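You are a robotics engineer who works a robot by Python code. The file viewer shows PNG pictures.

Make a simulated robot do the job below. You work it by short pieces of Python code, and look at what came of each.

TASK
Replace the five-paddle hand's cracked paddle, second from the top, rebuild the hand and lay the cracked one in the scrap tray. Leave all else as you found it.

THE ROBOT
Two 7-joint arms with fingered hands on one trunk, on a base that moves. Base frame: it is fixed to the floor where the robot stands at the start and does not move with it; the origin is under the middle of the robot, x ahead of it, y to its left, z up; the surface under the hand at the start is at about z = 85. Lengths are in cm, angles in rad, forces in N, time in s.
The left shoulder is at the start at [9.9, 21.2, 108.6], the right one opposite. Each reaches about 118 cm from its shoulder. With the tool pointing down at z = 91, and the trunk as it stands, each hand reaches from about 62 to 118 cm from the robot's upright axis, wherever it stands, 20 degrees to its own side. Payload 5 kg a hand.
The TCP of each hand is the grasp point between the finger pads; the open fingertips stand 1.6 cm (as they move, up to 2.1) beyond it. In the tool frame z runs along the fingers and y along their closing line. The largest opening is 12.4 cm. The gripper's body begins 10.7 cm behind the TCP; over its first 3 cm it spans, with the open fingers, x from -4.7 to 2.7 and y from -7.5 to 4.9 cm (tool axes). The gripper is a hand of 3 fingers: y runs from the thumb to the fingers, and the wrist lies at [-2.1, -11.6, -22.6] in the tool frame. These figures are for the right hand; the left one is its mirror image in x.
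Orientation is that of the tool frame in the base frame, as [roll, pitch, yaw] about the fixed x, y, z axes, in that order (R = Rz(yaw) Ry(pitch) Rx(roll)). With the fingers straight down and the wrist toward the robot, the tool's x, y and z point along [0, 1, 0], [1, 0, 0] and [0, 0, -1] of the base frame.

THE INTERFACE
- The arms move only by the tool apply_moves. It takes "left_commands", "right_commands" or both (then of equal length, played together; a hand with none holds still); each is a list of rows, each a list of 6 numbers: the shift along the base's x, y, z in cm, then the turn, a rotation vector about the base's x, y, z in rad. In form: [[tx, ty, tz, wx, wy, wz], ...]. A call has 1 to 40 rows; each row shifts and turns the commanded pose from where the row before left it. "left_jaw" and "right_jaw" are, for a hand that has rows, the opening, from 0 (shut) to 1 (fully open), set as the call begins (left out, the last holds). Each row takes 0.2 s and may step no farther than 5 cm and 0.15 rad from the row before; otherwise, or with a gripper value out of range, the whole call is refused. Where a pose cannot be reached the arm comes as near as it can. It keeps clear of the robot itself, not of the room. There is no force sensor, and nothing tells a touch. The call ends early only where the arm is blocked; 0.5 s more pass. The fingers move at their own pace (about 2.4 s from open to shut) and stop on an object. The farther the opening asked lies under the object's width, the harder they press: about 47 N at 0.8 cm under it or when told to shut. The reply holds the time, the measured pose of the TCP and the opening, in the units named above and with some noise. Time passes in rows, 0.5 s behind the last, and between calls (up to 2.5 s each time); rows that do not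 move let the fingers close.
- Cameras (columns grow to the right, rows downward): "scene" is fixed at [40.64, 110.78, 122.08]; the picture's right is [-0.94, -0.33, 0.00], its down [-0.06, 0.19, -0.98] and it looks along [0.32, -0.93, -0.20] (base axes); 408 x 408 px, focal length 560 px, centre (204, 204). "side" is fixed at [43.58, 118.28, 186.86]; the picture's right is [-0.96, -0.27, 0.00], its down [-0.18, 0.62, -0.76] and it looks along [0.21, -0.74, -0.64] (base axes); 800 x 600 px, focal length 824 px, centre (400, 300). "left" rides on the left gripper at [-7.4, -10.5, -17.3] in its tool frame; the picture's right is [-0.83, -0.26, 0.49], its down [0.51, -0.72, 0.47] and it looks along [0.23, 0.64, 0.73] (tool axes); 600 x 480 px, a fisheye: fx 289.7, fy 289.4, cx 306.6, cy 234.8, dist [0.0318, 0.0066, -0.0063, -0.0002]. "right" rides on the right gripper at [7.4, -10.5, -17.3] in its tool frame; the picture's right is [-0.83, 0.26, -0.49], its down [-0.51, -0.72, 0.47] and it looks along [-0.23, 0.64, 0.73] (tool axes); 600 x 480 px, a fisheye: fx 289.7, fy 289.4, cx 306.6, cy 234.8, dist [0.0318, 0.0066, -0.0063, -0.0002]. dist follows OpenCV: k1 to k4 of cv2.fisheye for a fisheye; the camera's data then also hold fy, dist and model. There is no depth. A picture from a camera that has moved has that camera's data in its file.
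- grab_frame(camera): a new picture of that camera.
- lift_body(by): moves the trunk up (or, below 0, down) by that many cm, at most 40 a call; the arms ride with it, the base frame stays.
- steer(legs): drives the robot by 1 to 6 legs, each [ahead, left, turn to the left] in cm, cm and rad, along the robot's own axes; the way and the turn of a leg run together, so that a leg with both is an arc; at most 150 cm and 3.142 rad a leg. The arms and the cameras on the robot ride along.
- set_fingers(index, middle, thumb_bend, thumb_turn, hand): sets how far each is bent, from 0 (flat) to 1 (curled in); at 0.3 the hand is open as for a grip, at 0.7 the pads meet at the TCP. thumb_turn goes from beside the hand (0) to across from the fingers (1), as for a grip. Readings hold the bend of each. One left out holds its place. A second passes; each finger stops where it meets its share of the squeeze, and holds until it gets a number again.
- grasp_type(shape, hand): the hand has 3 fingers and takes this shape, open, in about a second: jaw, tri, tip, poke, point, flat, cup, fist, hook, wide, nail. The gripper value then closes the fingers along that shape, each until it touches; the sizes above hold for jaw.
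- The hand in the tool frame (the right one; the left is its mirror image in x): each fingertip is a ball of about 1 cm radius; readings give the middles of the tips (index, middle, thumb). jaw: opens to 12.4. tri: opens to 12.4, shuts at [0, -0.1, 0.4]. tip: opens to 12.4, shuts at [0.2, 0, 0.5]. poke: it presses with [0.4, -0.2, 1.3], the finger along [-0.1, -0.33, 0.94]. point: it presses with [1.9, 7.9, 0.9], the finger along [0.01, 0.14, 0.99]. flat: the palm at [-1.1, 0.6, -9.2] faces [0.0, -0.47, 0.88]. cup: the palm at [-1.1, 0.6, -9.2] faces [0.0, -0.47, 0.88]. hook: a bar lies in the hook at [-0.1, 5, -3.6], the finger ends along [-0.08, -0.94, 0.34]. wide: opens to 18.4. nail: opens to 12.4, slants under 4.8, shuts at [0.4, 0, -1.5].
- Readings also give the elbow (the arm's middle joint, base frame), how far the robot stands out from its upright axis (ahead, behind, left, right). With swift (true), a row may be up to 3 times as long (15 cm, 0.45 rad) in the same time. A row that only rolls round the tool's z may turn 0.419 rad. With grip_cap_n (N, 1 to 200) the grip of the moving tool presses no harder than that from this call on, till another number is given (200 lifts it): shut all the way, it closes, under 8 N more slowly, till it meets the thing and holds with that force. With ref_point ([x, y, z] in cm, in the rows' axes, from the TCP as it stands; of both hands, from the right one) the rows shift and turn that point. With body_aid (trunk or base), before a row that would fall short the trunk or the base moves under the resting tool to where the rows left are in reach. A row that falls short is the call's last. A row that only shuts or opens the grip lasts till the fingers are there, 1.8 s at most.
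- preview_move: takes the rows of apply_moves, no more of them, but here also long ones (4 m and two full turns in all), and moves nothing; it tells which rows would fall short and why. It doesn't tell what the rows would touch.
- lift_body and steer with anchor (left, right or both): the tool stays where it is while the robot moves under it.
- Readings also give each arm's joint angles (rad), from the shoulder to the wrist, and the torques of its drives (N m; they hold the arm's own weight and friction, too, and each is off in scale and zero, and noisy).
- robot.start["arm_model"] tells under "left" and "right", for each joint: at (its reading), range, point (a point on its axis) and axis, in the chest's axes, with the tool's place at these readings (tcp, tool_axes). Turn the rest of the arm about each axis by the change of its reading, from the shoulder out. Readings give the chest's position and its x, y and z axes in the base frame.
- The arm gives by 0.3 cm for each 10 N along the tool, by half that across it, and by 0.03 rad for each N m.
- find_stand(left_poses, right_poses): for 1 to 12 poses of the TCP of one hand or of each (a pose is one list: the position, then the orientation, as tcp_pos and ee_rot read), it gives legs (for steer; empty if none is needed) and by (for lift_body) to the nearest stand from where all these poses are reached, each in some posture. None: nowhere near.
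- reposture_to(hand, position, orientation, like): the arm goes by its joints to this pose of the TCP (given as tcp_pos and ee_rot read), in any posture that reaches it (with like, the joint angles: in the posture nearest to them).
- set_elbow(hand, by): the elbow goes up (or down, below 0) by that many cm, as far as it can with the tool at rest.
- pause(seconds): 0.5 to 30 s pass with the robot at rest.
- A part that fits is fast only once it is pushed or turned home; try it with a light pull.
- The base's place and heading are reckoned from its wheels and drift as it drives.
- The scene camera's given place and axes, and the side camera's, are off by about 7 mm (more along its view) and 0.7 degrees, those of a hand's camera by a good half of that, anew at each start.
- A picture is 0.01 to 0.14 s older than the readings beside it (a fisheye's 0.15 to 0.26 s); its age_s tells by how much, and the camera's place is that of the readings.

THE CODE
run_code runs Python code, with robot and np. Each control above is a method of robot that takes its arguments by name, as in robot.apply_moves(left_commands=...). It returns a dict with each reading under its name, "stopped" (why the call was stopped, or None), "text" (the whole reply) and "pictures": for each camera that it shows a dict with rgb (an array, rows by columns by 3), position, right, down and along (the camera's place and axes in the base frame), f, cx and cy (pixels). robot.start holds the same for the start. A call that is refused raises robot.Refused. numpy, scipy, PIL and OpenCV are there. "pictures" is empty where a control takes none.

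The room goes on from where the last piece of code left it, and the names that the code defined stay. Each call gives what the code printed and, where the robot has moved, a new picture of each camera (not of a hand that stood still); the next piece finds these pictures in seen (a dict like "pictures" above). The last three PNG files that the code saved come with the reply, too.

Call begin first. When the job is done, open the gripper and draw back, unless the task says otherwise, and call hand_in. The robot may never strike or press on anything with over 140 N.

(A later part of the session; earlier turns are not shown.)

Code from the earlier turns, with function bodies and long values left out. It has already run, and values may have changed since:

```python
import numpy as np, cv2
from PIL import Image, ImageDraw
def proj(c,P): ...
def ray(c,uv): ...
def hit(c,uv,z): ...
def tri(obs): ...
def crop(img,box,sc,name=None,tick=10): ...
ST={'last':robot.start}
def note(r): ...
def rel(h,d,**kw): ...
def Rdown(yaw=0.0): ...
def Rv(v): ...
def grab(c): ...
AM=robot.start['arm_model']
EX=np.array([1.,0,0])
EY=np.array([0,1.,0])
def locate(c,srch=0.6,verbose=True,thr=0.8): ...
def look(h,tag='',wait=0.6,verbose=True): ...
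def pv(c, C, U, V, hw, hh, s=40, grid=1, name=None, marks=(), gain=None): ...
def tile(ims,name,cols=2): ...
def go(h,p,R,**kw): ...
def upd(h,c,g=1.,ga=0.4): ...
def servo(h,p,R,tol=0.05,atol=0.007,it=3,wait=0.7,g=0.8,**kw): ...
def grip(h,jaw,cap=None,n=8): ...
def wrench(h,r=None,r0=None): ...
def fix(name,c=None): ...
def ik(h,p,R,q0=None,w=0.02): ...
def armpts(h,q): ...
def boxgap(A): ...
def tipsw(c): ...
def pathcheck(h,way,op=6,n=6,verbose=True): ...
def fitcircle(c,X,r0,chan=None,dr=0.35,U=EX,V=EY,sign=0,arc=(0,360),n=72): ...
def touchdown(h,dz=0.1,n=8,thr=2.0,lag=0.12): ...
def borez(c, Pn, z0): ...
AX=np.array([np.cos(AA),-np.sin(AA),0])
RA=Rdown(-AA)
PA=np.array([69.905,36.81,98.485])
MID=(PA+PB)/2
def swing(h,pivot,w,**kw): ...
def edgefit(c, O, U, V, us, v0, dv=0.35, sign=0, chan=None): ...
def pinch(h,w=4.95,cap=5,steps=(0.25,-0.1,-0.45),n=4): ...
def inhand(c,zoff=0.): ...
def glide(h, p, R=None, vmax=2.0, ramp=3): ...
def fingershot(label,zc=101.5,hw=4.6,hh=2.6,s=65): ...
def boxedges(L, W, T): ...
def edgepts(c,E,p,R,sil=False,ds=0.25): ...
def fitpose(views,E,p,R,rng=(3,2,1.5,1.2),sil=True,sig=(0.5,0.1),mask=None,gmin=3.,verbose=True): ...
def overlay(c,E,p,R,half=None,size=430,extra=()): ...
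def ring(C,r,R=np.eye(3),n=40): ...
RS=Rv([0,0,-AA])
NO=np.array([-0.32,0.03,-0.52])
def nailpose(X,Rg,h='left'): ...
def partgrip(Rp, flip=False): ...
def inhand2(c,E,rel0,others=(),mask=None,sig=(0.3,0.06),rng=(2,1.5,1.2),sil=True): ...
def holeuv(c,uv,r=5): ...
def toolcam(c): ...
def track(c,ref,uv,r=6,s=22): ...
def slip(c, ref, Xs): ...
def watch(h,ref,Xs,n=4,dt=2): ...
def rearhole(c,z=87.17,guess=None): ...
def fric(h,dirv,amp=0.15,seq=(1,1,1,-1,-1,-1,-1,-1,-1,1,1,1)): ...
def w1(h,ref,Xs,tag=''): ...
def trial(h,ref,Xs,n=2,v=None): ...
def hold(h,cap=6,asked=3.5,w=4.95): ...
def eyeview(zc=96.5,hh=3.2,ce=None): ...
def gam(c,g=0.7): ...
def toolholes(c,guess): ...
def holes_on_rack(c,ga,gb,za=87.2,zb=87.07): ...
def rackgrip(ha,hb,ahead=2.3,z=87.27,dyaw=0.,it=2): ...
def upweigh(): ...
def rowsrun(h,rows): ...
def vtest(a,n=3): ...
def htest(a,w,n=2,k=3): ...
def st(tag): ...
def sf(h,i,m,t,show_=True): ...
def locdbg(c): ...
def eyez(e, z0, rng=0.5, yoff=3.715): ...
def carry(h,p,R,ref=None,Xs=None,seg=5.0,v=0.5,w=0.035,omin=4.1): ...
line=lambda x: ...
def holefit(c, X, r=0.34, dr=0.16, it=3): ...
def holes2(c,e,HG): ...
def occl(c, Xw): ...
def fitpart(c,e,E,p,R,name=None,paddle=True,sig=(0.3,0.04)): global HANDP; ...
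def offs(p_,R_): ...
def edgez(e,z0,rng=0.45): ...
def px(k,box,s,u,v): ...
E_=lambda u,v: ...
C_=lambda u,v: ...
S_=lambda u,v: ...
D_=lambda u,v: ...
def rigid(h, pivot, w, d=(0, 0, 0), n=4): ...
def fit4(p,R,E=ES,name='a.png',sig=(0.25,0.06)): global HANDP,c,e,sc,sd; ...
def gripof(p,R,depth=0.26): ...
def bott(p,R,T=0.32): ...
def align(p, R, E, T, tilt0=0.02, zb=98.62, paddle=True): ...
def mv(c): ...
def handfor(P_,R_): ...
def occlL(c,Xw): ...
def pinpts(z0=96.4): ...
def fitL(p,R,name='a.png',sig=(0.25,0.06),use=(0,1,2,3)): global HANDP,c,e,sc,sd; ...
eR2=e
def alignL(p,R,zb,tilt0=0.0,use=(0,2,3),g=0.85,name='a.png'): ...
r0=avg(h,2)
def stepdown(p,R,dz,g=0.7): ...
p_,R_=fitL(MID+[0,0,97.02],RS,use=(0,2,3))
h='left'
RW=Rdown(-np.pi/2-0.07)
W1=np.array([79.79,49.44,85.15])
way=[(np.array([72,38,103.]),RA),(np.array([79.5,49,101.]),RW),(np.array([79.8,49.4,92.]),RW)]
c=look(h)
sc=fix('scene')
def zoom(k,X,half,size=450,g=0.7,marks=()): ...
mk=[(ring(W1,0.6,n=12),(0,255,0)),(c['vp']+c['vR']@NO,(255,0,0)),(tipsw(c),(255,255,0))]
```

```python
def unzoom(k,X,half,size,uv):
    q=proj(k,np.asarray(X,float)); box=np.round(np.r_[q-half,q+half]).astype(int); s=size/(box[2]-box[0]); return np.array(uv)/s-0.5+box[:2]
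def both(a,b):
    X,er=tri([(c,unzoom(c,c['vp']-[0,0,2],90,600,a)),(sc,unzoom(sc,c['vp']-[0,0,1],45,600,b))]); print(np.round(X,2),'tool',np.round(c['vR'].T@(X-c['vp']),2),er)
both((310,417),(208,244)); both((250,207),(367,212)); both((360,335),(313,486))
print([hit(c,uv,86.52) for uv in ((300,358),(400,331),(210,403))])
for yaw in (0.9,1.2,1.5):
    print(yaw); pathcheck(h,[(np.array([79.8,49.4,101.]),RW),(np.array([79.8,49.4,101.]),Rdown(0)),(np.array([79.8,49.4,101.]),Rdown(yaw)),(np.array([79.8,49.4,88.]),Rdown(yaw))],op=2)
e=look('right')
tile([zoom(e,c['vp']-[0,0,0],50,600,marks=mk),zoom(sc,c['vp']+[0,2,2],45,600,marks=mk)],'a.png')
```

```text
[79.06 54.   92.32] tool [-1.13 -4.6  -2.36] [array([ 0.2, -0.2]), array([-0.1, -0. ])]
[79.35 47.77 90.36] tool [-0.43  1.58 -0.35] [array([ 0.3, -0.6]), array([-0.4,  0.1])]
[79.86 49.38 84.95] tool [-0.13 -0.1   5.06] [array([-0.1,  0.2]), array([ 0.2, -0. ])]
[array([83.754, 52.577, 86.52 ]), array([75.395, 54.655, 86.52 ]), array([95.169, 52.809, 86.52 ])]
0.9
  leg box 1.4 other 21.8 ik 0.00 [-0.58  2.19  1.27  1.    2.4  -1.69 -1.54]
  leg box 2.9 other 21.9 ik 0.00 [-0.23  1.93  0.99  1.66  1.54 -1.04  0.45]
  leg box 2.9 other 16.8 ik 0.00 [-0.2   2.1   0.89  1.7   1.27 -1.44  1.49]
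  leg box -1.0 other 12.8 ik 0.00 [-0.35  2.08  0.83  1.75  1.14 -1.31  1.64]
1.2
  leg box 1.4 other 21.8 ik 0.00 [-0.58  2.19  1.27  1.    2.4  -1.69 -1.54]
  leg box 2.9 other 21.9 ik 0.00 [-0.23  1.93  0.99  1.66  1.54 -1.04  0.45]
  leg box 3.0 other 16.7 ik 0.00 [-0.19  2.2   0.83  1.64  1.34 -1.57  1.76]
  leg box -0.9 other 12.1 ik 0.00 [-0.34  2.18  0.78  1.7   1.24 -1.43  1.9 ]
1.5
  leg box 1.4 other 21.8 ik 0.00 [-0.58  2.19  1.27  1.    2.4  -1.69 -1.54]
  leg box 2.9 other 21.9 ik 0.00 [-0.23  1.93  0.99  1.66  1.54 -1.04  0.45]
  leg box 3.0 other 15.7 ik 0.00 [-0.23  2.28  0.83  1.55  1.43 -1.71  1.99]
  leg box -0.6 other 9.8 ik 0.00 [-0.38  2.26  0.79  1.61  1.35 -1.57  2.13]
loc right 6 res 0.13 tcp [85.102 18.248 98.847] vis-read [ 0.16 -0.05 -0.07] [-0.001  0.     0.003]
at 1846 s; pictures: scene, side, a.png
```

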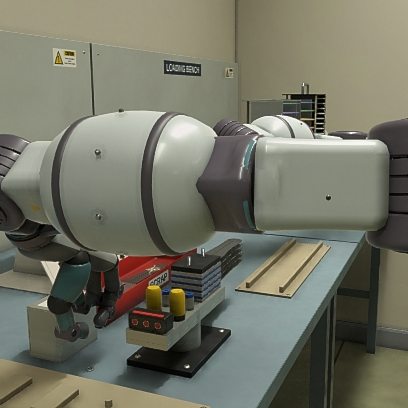

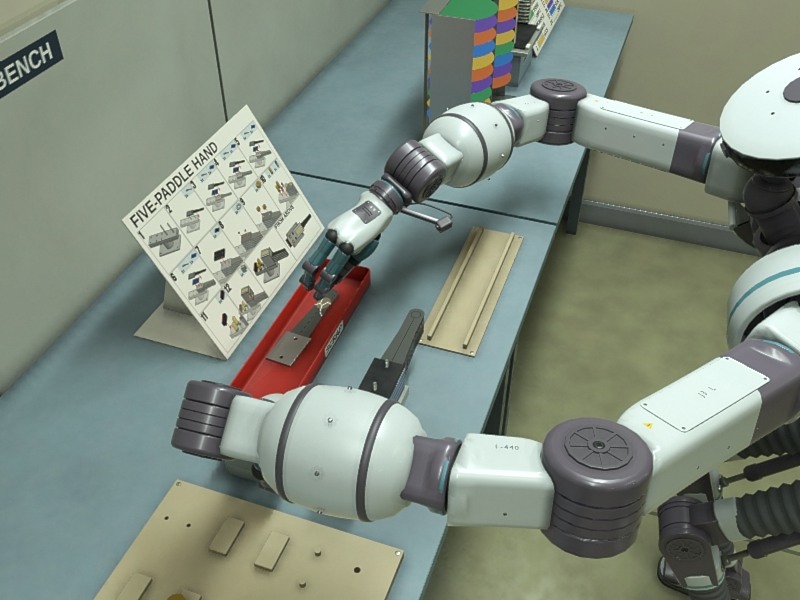

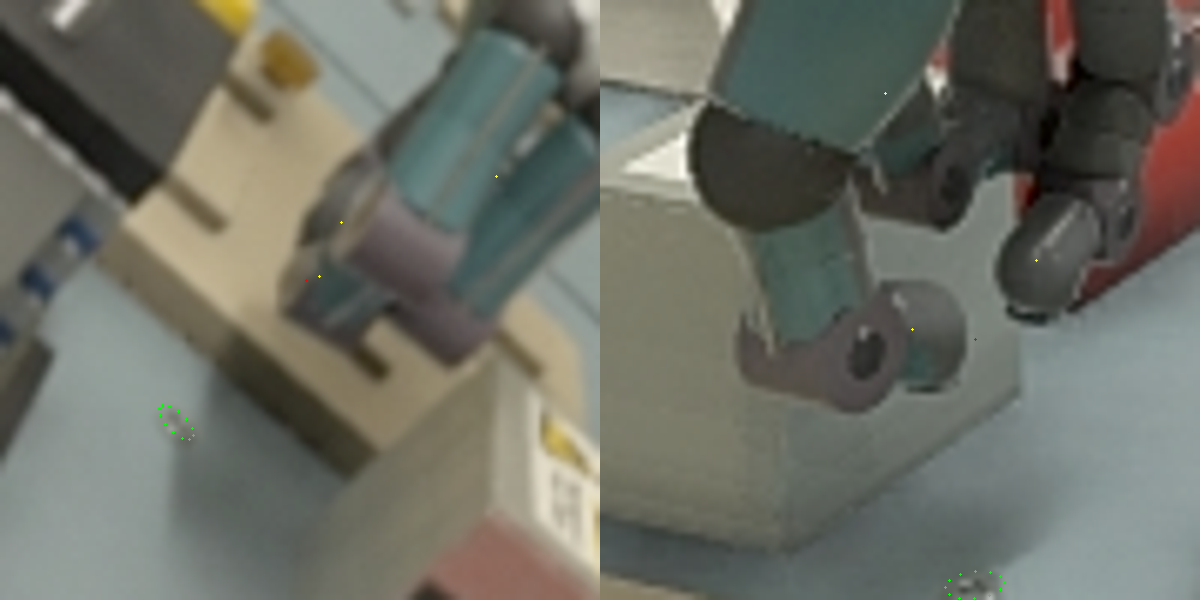

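```python
RW=Rdown(1.5)
q,e_=ik(h,np.array([79.8,49.4,84.6]),RW,[-0.38,2.26,0.79,1.61,1.35,-1.57,2.13]); A=armpts(h,q); print(q,e_,'arm gap',boxgap(A),np.round(A[6:],1),AM['left']['range'])
glide(h,[79.6,49.4,101.],vmax=2.5)
glide(h,[79.6,49.4,101.],Rdown(0.)); glide(h,[79.6,49.4,101.],RW)
print(ST['last']['left_joint angles'],ST['last']['left_elbow'])
q,e_=ik(h,np.array([79.8,49.4,84.6]),RW); A=armpts(h,q); print(q,e_,'arm gap',boxgap(A))
c=look(h); upd(h,c,1.0,0.8)
```

```text
[-0.425  2.264  0.781  1.609  1.332 -1.533  2.16 ] 8.8223264123519e-07 arm gap -1.9268934351542004 [[ 39.5  56.5 122.2   8. ]
 [ 46.9  52.8 119.2   8. ]
 [ 54.4  49.1 116.2   8. ]
 [ 61.9  45.4 113.2   8. ]
 [ 69.4  41.7 110.2   8. ]
 [ 76.8  38.  107.2   8. ]
 [ 76.8  38.  107.2   7. ]
 [ 76.9  38.7 106.3   7. ]
 [ 76.9  39.3 105.4   7. ]
 [ 77.   40.  104.5   7. ]
 [ 77.   40.6 103.6   7. ]
 [ 77.1  41.3 102.8   7. ]] [[-1.15192, 2.96706], [-0.40143, 2.56563], [-2.56563, 2.56563], [0.03491, 2.51327], [-2.86234, 2.86234], [-2.00713, 2.00713], [-3.00197, 3.00197]]
[-0.339, 2.238, 0.977, 1.543, 1.363, -1.78, 1.974] [37.31, 56.89, 125.96]
[-0.524  2.225  0.906  1.602  1.265 -1.588  2.147] 4.805296831181263e-05 arm gap -1.9257392476263835
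loc left 5 res 0.05 tcp [ 79.714  49.354 100.932] vis-read [ 0.   -0.06  0.02] [ 0.001 -0.     0.   ]
at 1858 s; pictures: scene, left, side
```

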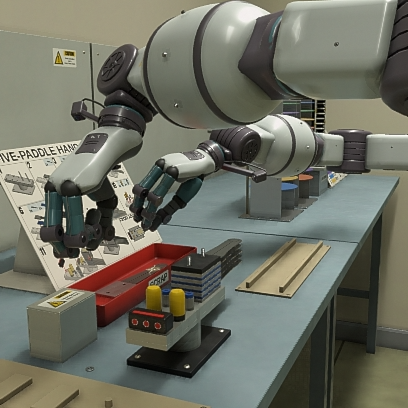

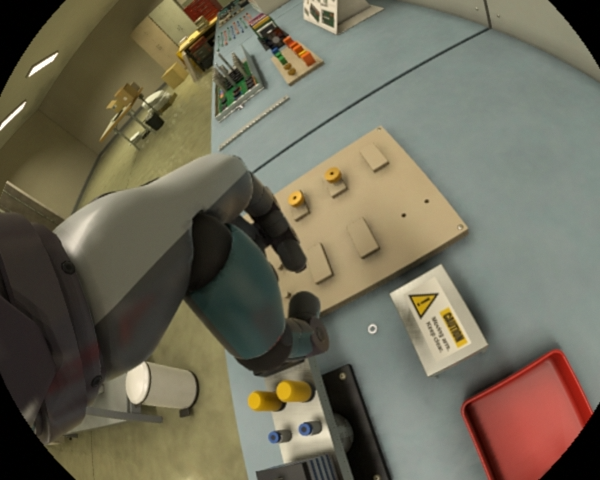

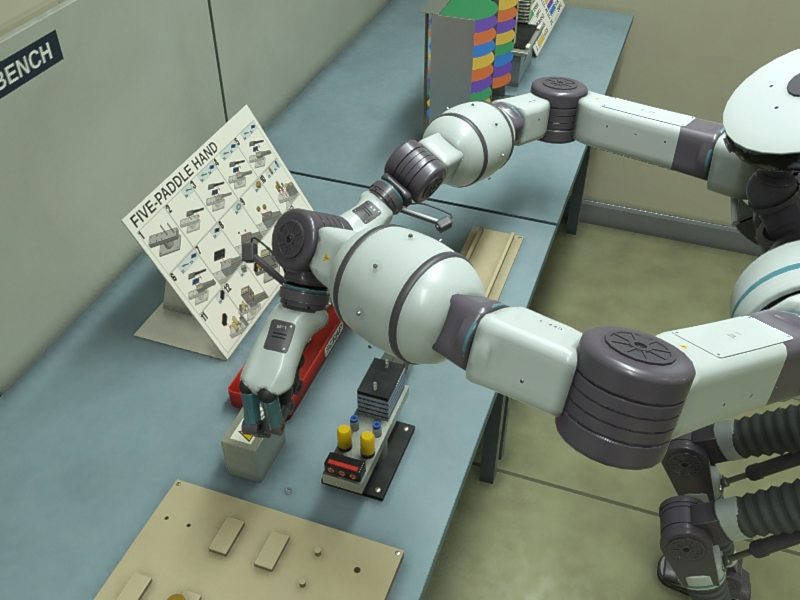

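```python
X1,r1,e1=fitcircle(c,[79.79,49.44,85.13],0.6,dr=0.2); print(X1,r1,e1)
NM=np.array([-0.43,-0.03,-0.42])   # middle between the nails, left tool frame
def nailat(X,R): return np.asarray(X,float)-R@NM
glide(h,nailat([79.8,49.42,94.],RW),RW,vmax=1.5); c=look(h); upd(h,c,1.0,0.6)
glide(h,nailat([79.8,49.42,88.5],RW),RW,vmax=1.2); c=look(h); upd(h,c,1.0,0.6)
X1,r1,e1=fitcircle(c,[79.79,49.44,85.13],0.6,dr=0.2); print(X1,r1,e1)
sc=fix('scene'); sd=fix('side'); e=look('right')
mk=[(ring(X1,0.6,n=12),(0,255,0)),(c['vp']+c['vR']@NM,(255,0,0)),(tipsw(c),(255,255,0))]
tile([zoom(c,c['vp']-[0,0,1],70,500,marks=mk),zoom(sc,c['vp']-[0,0,1],45,500,marks=mk),zoom(sd,c['vp']-[0,0,1],45,500,marks=mk),zoom(e,c['vp']-[0,0,1],45,500,marks=mk)],'a.png')
```

```text
[79.869 49.477 85.13 ] 0.5554033506579226 0.01704300600053482
loc left 5 res 0.05 tcp [79.313 49.505 93.605] vis-read [ 0.12 -0.07 -0.05] [-0.     0.001  0.002]
loc left 4 res 0.05 tcp [79.398 49.566 88.118] vis-read [ 0.03  0.01 -0.  ] [-0. -0.  0.]
[79.748 49.332 85.13 ] 0.5193987969661155 0.05678081257713455
loc right 6 res 0.11 tcp [85.096 18.238 98.866] vis-read [ 0.16 -0.07 -0.02] [-0.    -0.     0.002]
at 1864 s; pictures: scene, left, side, a.png
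```

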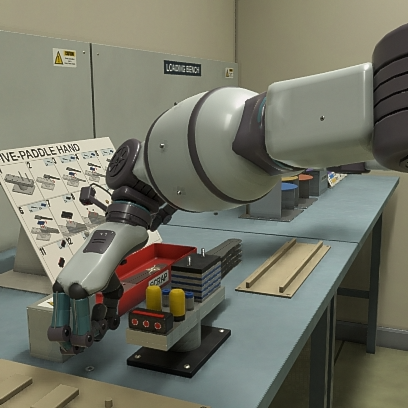

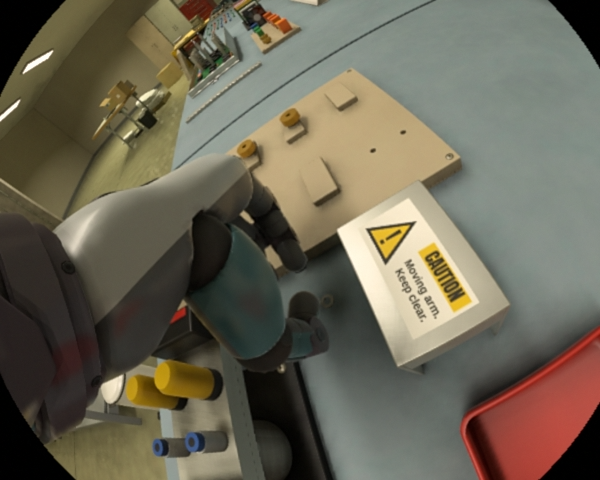

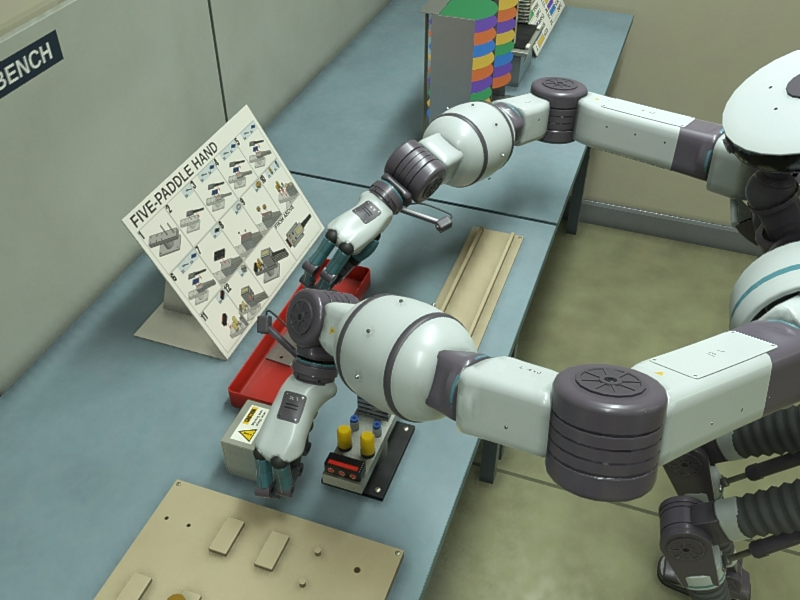

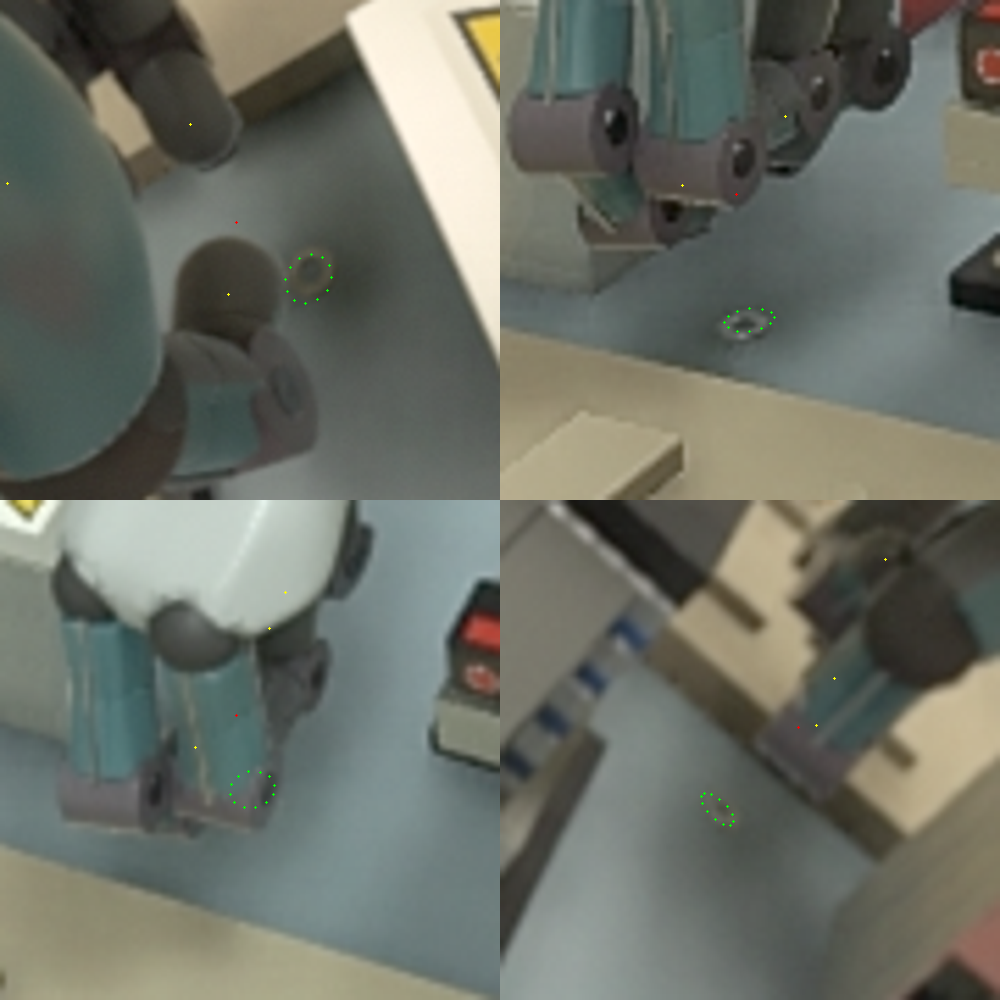

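```python
C_0=c['vp']-[0,0,1]
for a,b in (((242,157),(267,293)),((115,122),(157,293))):
    X,er=tri([(sc,unzoom(sc,C_0,45,500,a)),(sd,unzoom(sd,C_0,45,500,b))]); print(np.round(X,2),'tool',np.round(c['vR'].T@(X-c['vp']),2),er)
d=ray(sc,unzoom(sc,C_0,45,500,(170,213))); X=sc['position']+d*(79.2-sc['position'][0])/d[0]; print('DIP',X,c['vR'].T@(X-c['vp']))
```

```text
[76.97 53.8  91.76] tool [ 2.74  4.04 -3.65] [array([-0.1,  0. ]), array([ 0.1, -0. ])]
[79.2  55.36 92.96] tool [ 0.64  5.76 -4.84] [array([ 0.1, -0. ]), array([-0.1,  0. ])]
DIP [79.2   53.4   89.885] [ 0.488  3.807 -1.769]
at 1864 s; pictures: none, as the robot has not moved
```

```python
tile([pv(k,[80,54,86.52],EX,EY,6,3,s=50,grid=1,gain=0.7) for k in (c,sc,sd,e)],'a.png')
```

```text
at 1864 s; pictures: a.png
```

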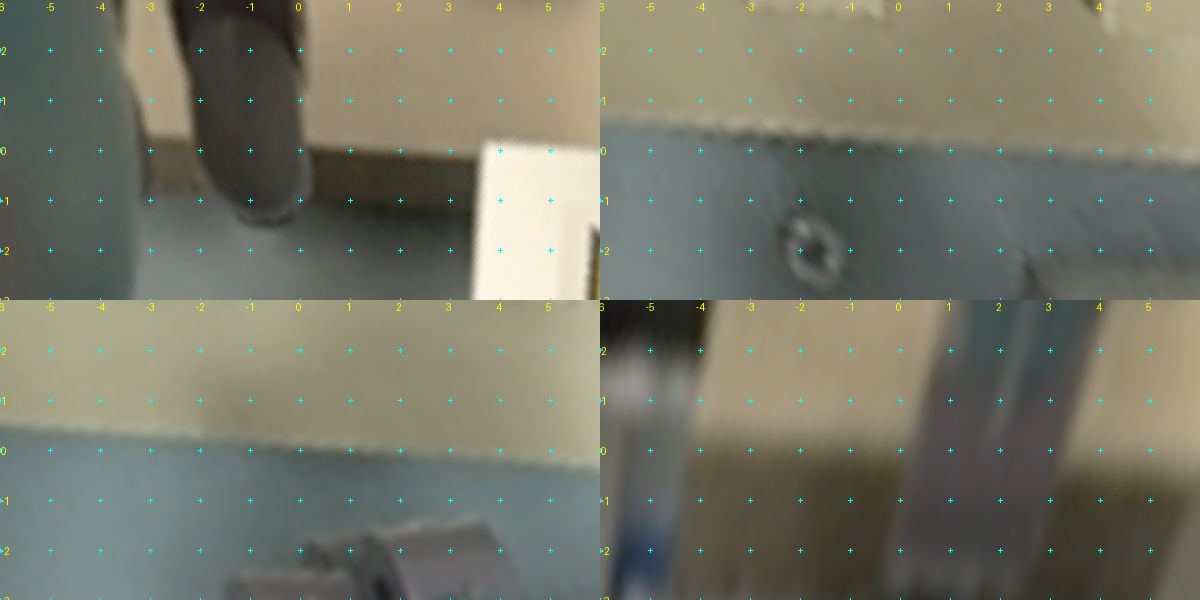

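```python
grip(h,1.1/12.4,200,n=6)
W1=np.array([79.83,49.40,85.0])
c=servo(h,nailat(W1+[0,0,0.9],RW),RW,step=0.6,tol=0.05)
sc=fix('scene'); mk=[(ring(W1+[0,0.04,0.12],0.6,n=12),(0,255,0)),(c['vp']+c['vR']@NM,(255,0,0)),(tipsw(c),(255,255,0))]
ims=[zoom(c,c['vp']+[0,0,1],50,500,0.55,marks=mk),zoom(sc,c['vp']+[0,1,1],35,500,marks=mk)]
upd(h,c,1.0,0.3); go(h,nailat(W1+[0,0,0.45],RW),RW,quiet=True)
c=touchdown(h,dz=0.1,n=8,thr=2.0,lag=0.09)
sc=fix('scene'); mk=[(ring(W1+[0,0.04,0.12],0.6,n=12),(0,255,0)),(c['vp']+c['vR']@NM,(255,0,0)),(tipsw(c),(255,255,0))]
tile(ims+[zoom(c,c['vp']+[0,0,1],50,500,0.55,marks=mk),zoom(sc,c['vp']+[0,1,1],35,500,marks=mk)],'a.png')
```

```text
grip left open 1.11 tips [[-0.5, 1.63, -1.37], [1.3, -0.44, -5.71], [-0.28, -1.69, -1.69]] bend [0.73, 0.93, 0.5, 1.0] pos [79.36, 49.56, 88.13]
 servo left n 4 err [-0.049  0.04  -0.057] [0.001 0.001 0.003] read-vis [-0.13  0.04 -0.03]
 servo left n 4 err [-0.042  0.019 -0.054] [0.001 0.001 0.005] read-vis [-0.05 -0.07 -0.12]
 servo left n 4 err [0.094 0.    0.024] [0.001 0.001 0.004] read-vis [-0.08  0.04 -0.  ]
 servo left n 4 err [ 0.003 -0.031  0.059] [-0.003 -0.004  0.001] read-vis [-0.07  0.01  0.  ]
  down [79.42 49.46 84.87] lag -0.02 [ 1.6 -0.4  0.1]
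  down [79.41 49.38 84.84] lag 0.05 [ 0.8 -0.2  0.2]
  down [79.4  49.39 84.75] lag 0.06 [ 1.3  0.3 -0.9]
  down [79.41 49.36 84.73] lag 0.13 [ 1.6  1.1 -1.9]
  down [79.4  49.32 84.73] lag 0.24 [-1.   1.4 -1.6]
  down [79.39 49.35 84.67] lag 0.28 [ 1.8  2.9 -3.4]
at 1879 s; pictures: scene, left, side, a.png
```

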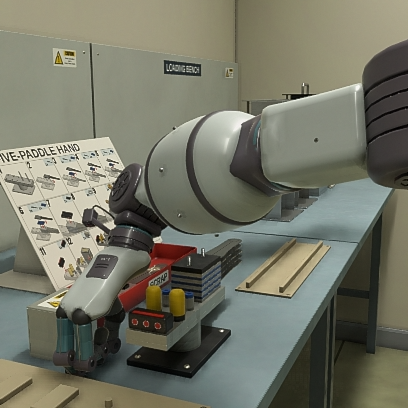

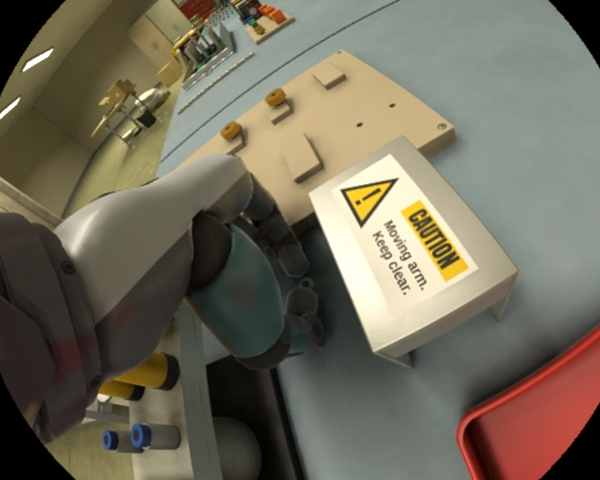

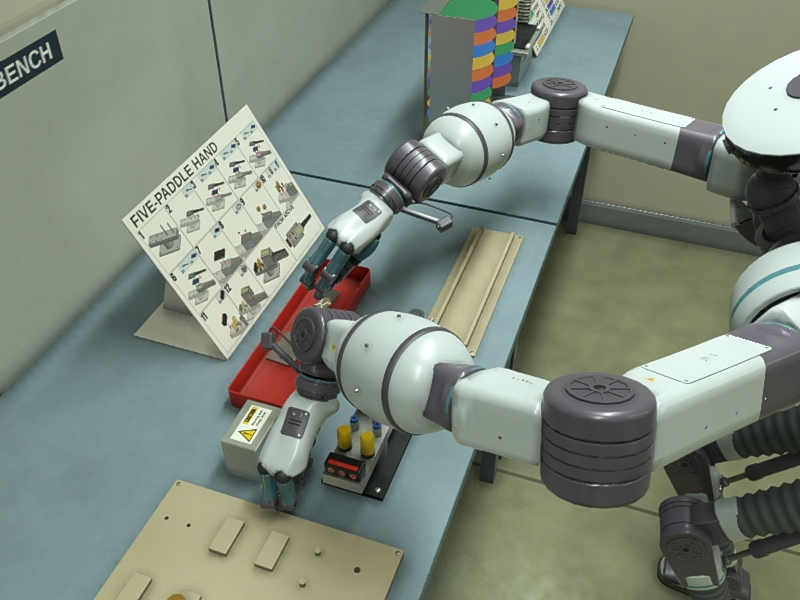

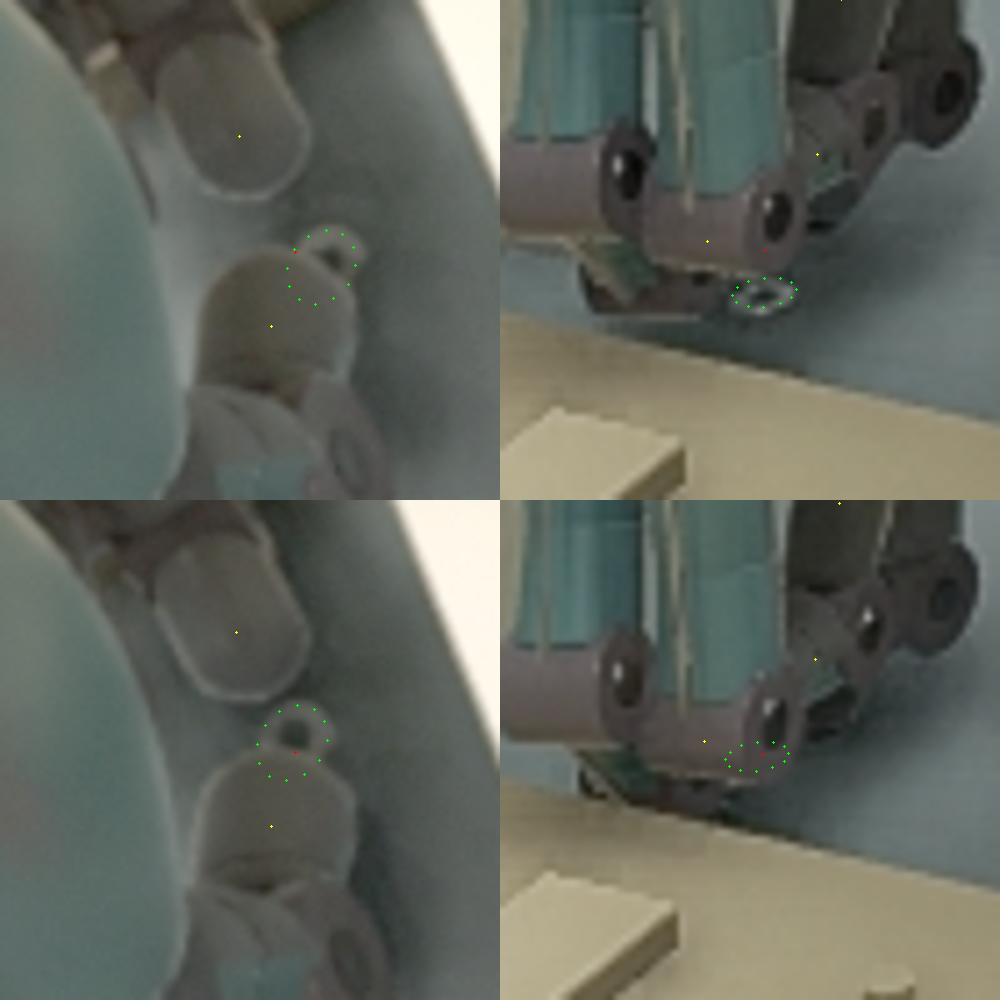

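```python
print(ST['last']['left_fingertips'])
r=note(robot.apply_moves(left_commands=[[0]*6]*6,left_jaw=0.0,grip_cap_n=5)); print(r['left_opening'],r['left_fingertips'])
c=look(h); sc=fix('scene'); ims=[zoom(c,c['vp']+[0,0,1],40,500,0.55),zoom(sc,c['vp']+[0,1,1],35,500)]
rel(h,[0,0,1.6],n=3,quiet=True); c=look(h); sc=fix('scene'); print(ST['last']['left_opening'],ST['last']['left_fingertips'])
tile(ims+[zoom(c,c['vp']+[0,0,1],40,500,0.55),zoom(sc,c['vp']+[0,1,0],35,500)],'a.png')
```

```text
[[-0.51, 1.66, -1.47], [1.3, -0.44, -5.71], [-0.28, -1.69, -1.69]]
0.45 [[-0.6, 1.2, -1.49], [1.26, -0.4, -6.79], [-0.3, -1.31, -1.59]]
loc left 4 res 0.09 tcp [79.447 49.515 84.53 ] vis-read [ 0.04 -0.05  0.03] [ 0.    -0.001 -0.001]
loc left 4 res 0.08 tcp [79.415 49.516 85.989] vis-read [ 0.06 -0.02  0.06] [ 0.    -0.001 -0.   ]
0.39 [[-0.63, 1.21, -1.36], [1.26, -0.4, -6.79], [-0.3, -1.31, -1.59]]
at 1883 s; pictures: scene, left, side, a.png
```

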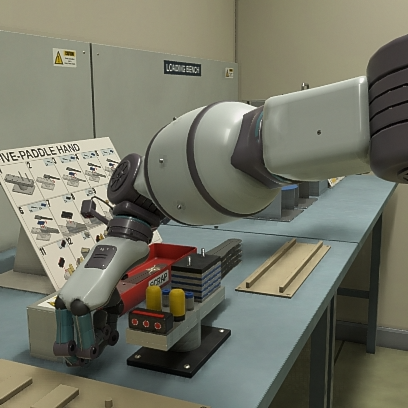

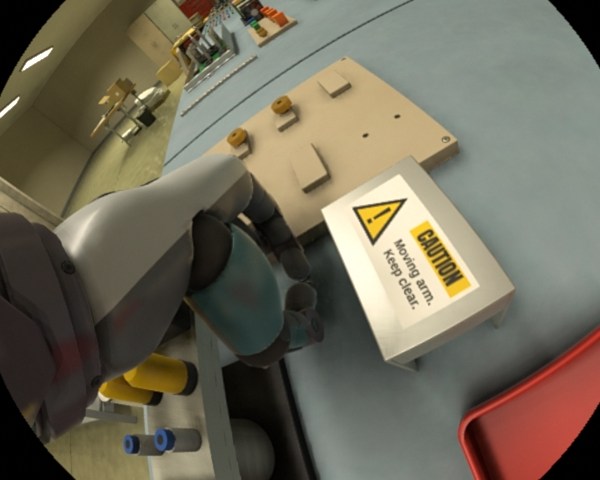

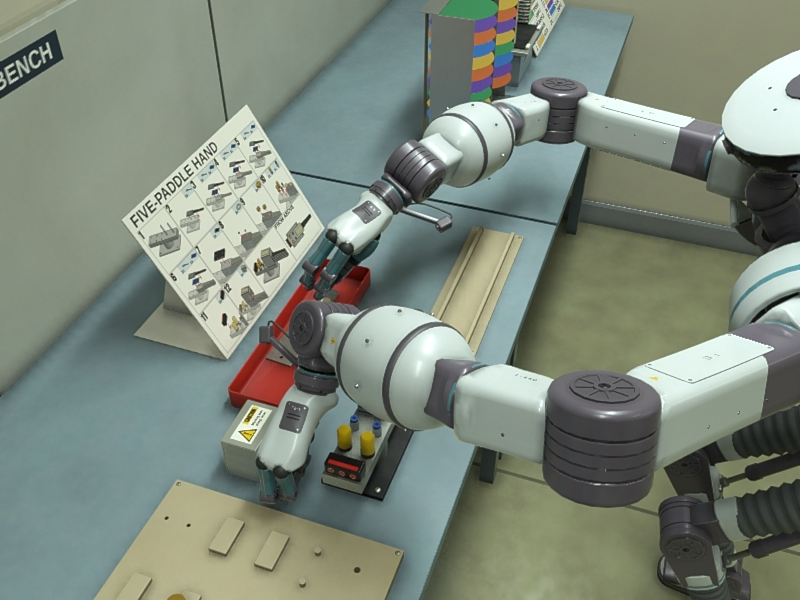

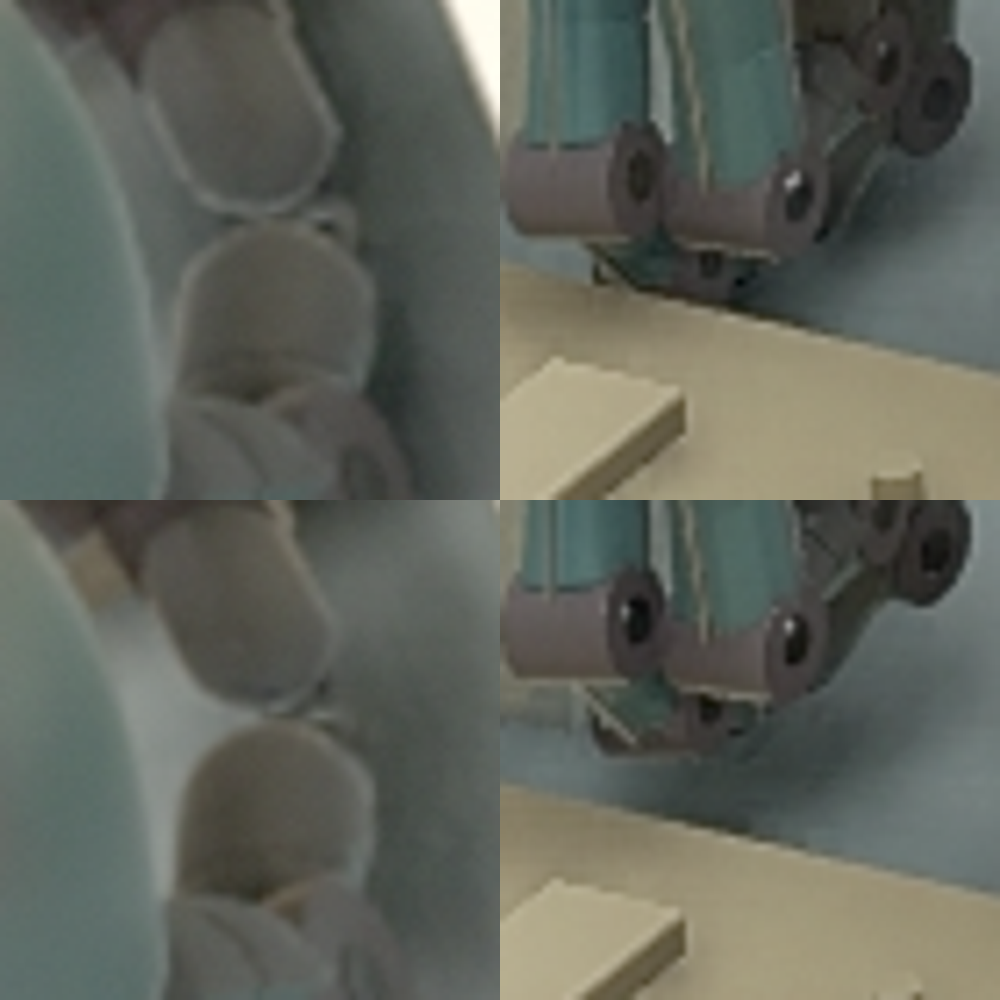

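```python
upd(h,c,1.0,0.5)
rel(h,[0,0,6],step=0.7,quiet=True); c=look(h); print(ST['last']['left_opening'])
sc=fix('scene'); e=look('right'); Xw=c['vp']+c['vR']@NM
ims=[zoom(c,Xw,30,400,0.6),zoom(sc,Xw,20,400),zoom(e,Xw,25,400)]
rel(h,[0,0,9],step=0.7,quiet=True); c=look(h); print(ST['last']['left_opening'])
sc=fix('scene'); e=look('right'); Xw=c['vp']+c['vR']@NM
tile(ims+[zoom(c,Xw,30,400,0.6),zoom(sc,Xw,20,400),zoom(e,Xw,25,400)],'a.png',3)
```

```text
loc left 4 res 0.12 tcp [79.443 49.468 91.974] vis-read [-0.02 -0.07 -0.02] [-0. -0. -0.]
0.38
loc right 6 res 0.11 tcp [85.12  18.266 98.822] vis-read [ 0.1  -0.03 -0.01] [ 0.    -0.     0.002]
loc left 5 res 0.03 tcp [ 79.443  49.363 101.044] vis-read [-0.02 -0.11 -0.05] [-0.001  0.001  0.   ]
0.38
loc right 6 res 0.11 tcp [85.121 18.265 98.82 ] vis-read [ 0.1  -0.03 -0.01] [ 0.    -0.     0.002]
at 1891 s; pictures: scene, left, side, a.png
```

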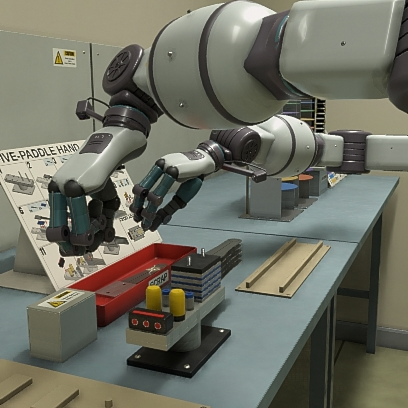

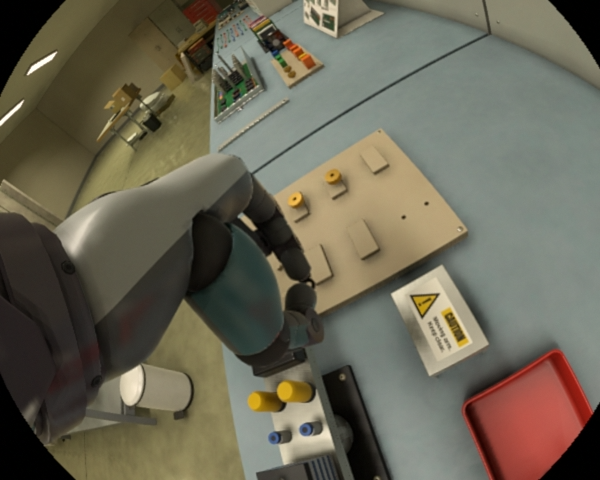

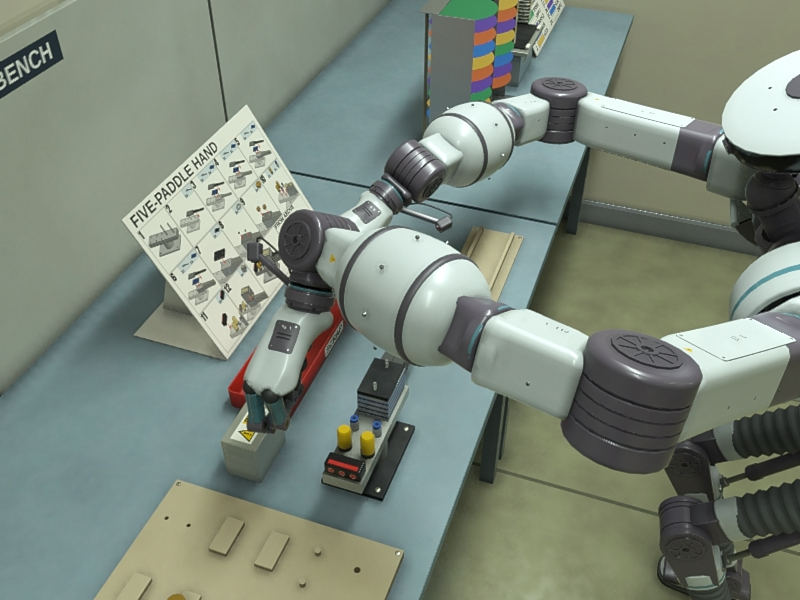

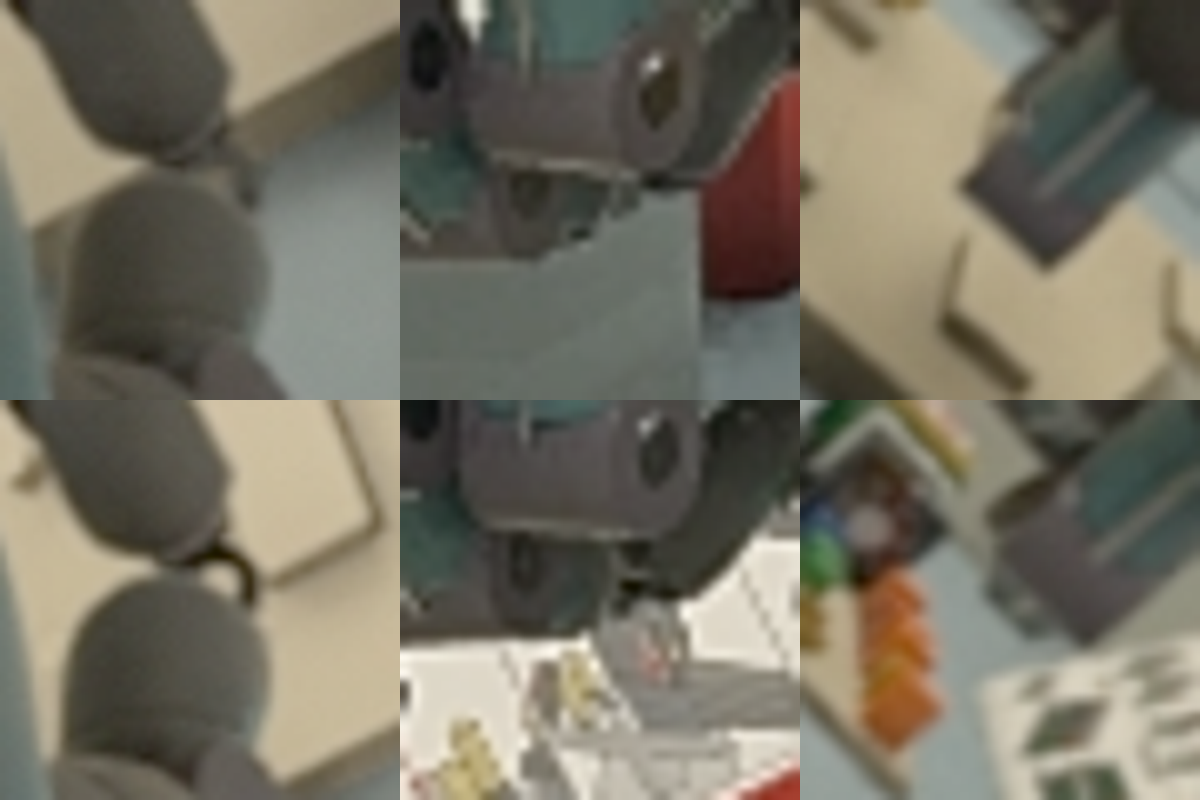

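```python
upd(h,c,1.0,0.5); refw=c
print(pathcheck(h,[(np.array([76,44,102.]),Rdown(0.7)),(nailat([PA[0],PA[1],100.6],RA),RA)],op=1))
carry(h,[76,44,102.],Rdown(0.7),v=0.8,w=0.06,seg=12,omin=0.15)
carry(h,nailat([PA[0],PA[1],100.6],RA),RA,v=0.8,w=0.06,seg=12,omin=0.15)
c=look(h); sc=fix('scene'); sd=fix('side'); e=look('right'); Xw=c['vp']+c['vR']@NM
mk=[(ring(Xw,0.6,n=12),(0,255,0))]+[(q,(255,0,0)) for q in pinpts(97.0)]
tile([zoom(c,Xw,40,500,0.6,mk),zoom(sc,Xw-[0,0,1],25,500,marks=mk),zoom(e,Xw-[0,0,1],35,500,marks=mk),zoom(sd,Xw-[0,0,1],25,500,marks=mk)],'a.png',2)
```

```text
leg box 2.2 other 14.6 ik 0.00 [-0.22  2.03  1.    1.87  1.25 -1.45  1.41]
  leg box 0.3 other 14.9 ik 0.00 [-0.21  1.85  1.04  2.05  1.41 -1.14  0.72]
[[ 2.219 14.597  0.   ]
 [ 0.28  14.931  0.   ]]
  carry 1894.0 [75.79, 44.16, 102.0] 0.38 
  carry 1897.0 [69.86, 37.39, 100.0] 0.38 
loc left 15 res 0.12 tcp [ 69.879  37.387 100.175] vis-read [-0.01  0.01  0.13] [-0.001  0.001  0.   ]
loc right 6 res 0.12 tcp [85.12  18.268 98.824] vis-read [ 0.1  -0.03 -0.01] [ 0.    -0.     0.002]
at 1898 s; pictures: scene, left, side, a.png
```

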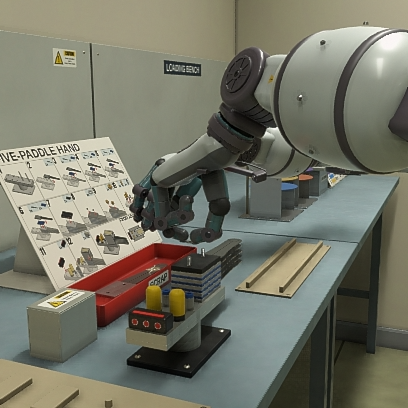

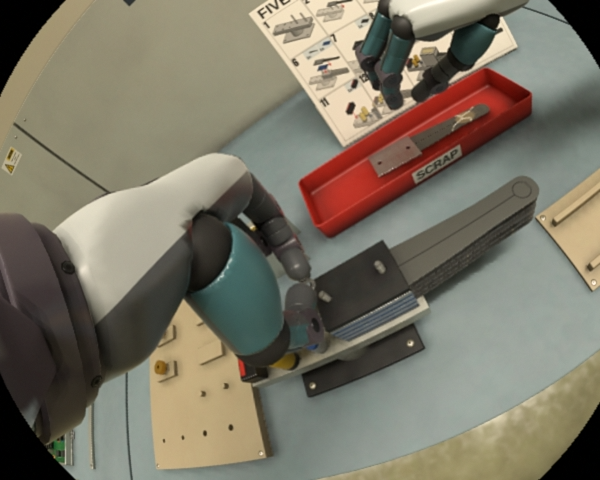

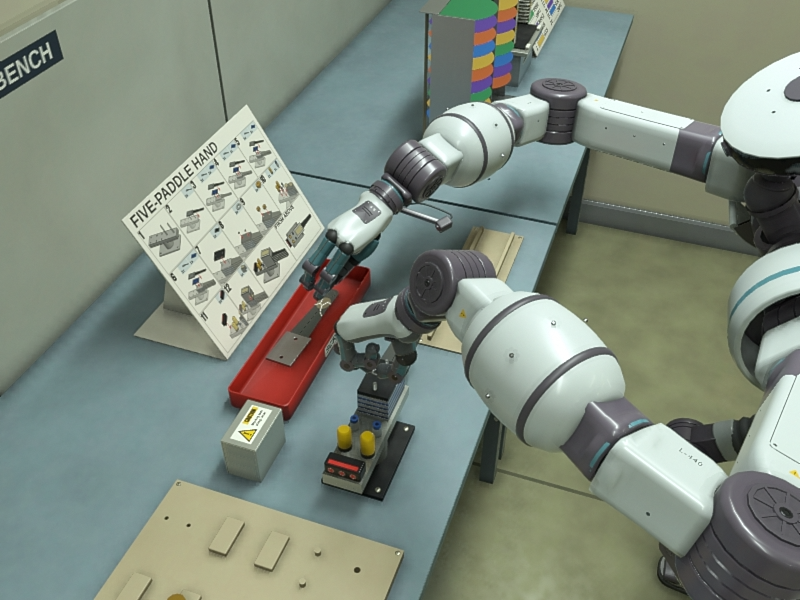

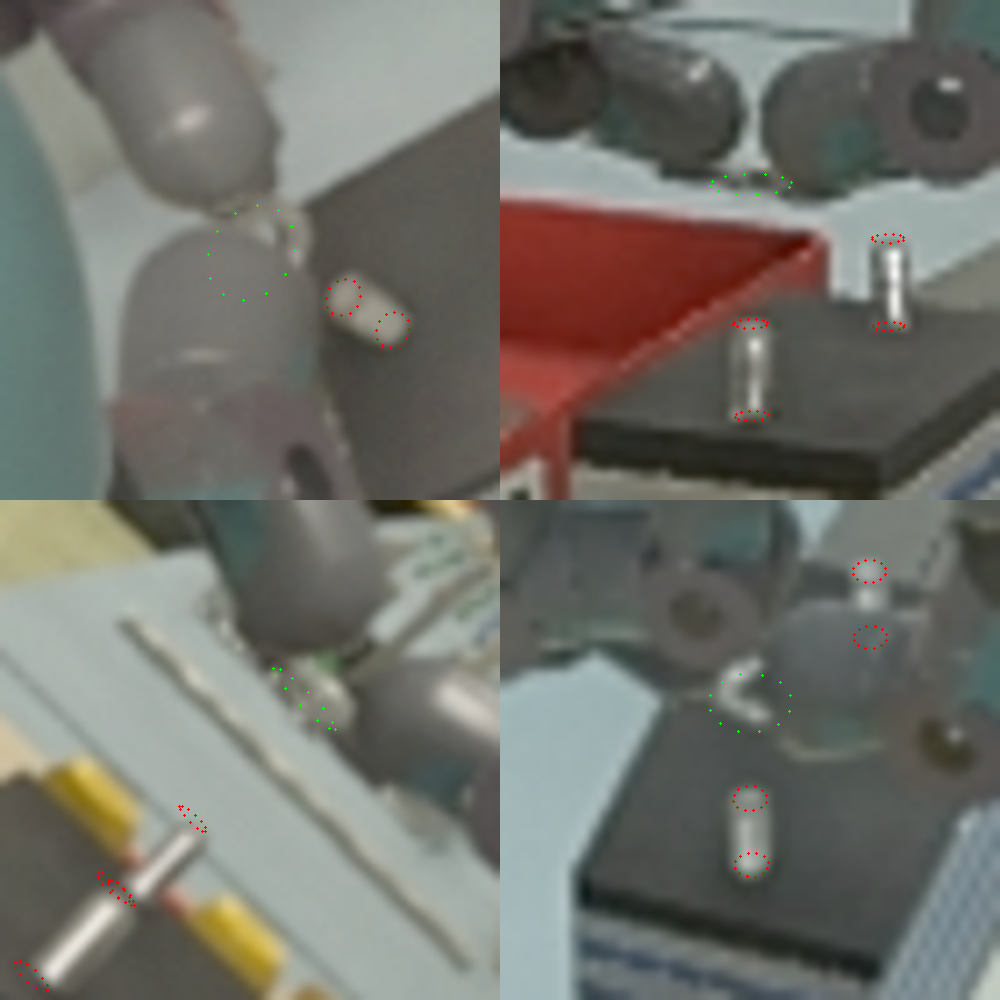

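```python
def avgim(name,n=5):
    return np.mean([grab(name)['rgb'].astype(np.float32) for i in range(n)],0).round().astype(np.uint8)
def views4(n=4):
    global c,e,sc,sd
    c=look('left',verbose=False); c=dict(c,rgb=avgim('left',n)); c.pop('g',None); c=locate(c,verbose=False)
    e=dict(eR2,rgb=avgim('right',n)); e.pop('g',None); e=locate(e,verbose=False)
    sc=fix('scene'); sc['rgb']=avgim('scene',n); sd=fix('side'); sd['rgb']=avgim('side',n)
    print('hand',np.round(c['vp'],3),'open',ST['last']['left_opening'])
def showw(Xw,Rw=np.eye(3),name='a.png',hs=(22,14,18,13),dz=0.4,P0=None):
    mk=[(np.vstack([ring(Xw,0.6,Rw,n=16),ring(Xw,0.31,Rw,n=10)]),(0,255,0))]+[(q,(255,0,0)) for q in pinpts(97.0)]
    tile([zoom(k,Xw-[0,0,dz],hf,550,0.7,mk) for k,hf in zip((c,sc,e,sd),hs)],name,2)
upd(h,c,1.0,0.5); WT=NM+[-0.2,0.08,0]
go(h,np.array([PA[0],PA[1],99.4])-RA@WT,RA,step=0.4,quiet=True)
views4(); showw(c['vp']+c['vR']@WT)
```

```text
hand [69.877 37.394 98.972] open 0.38
at 1900 s; pictures: scene, left, side, a.png
```

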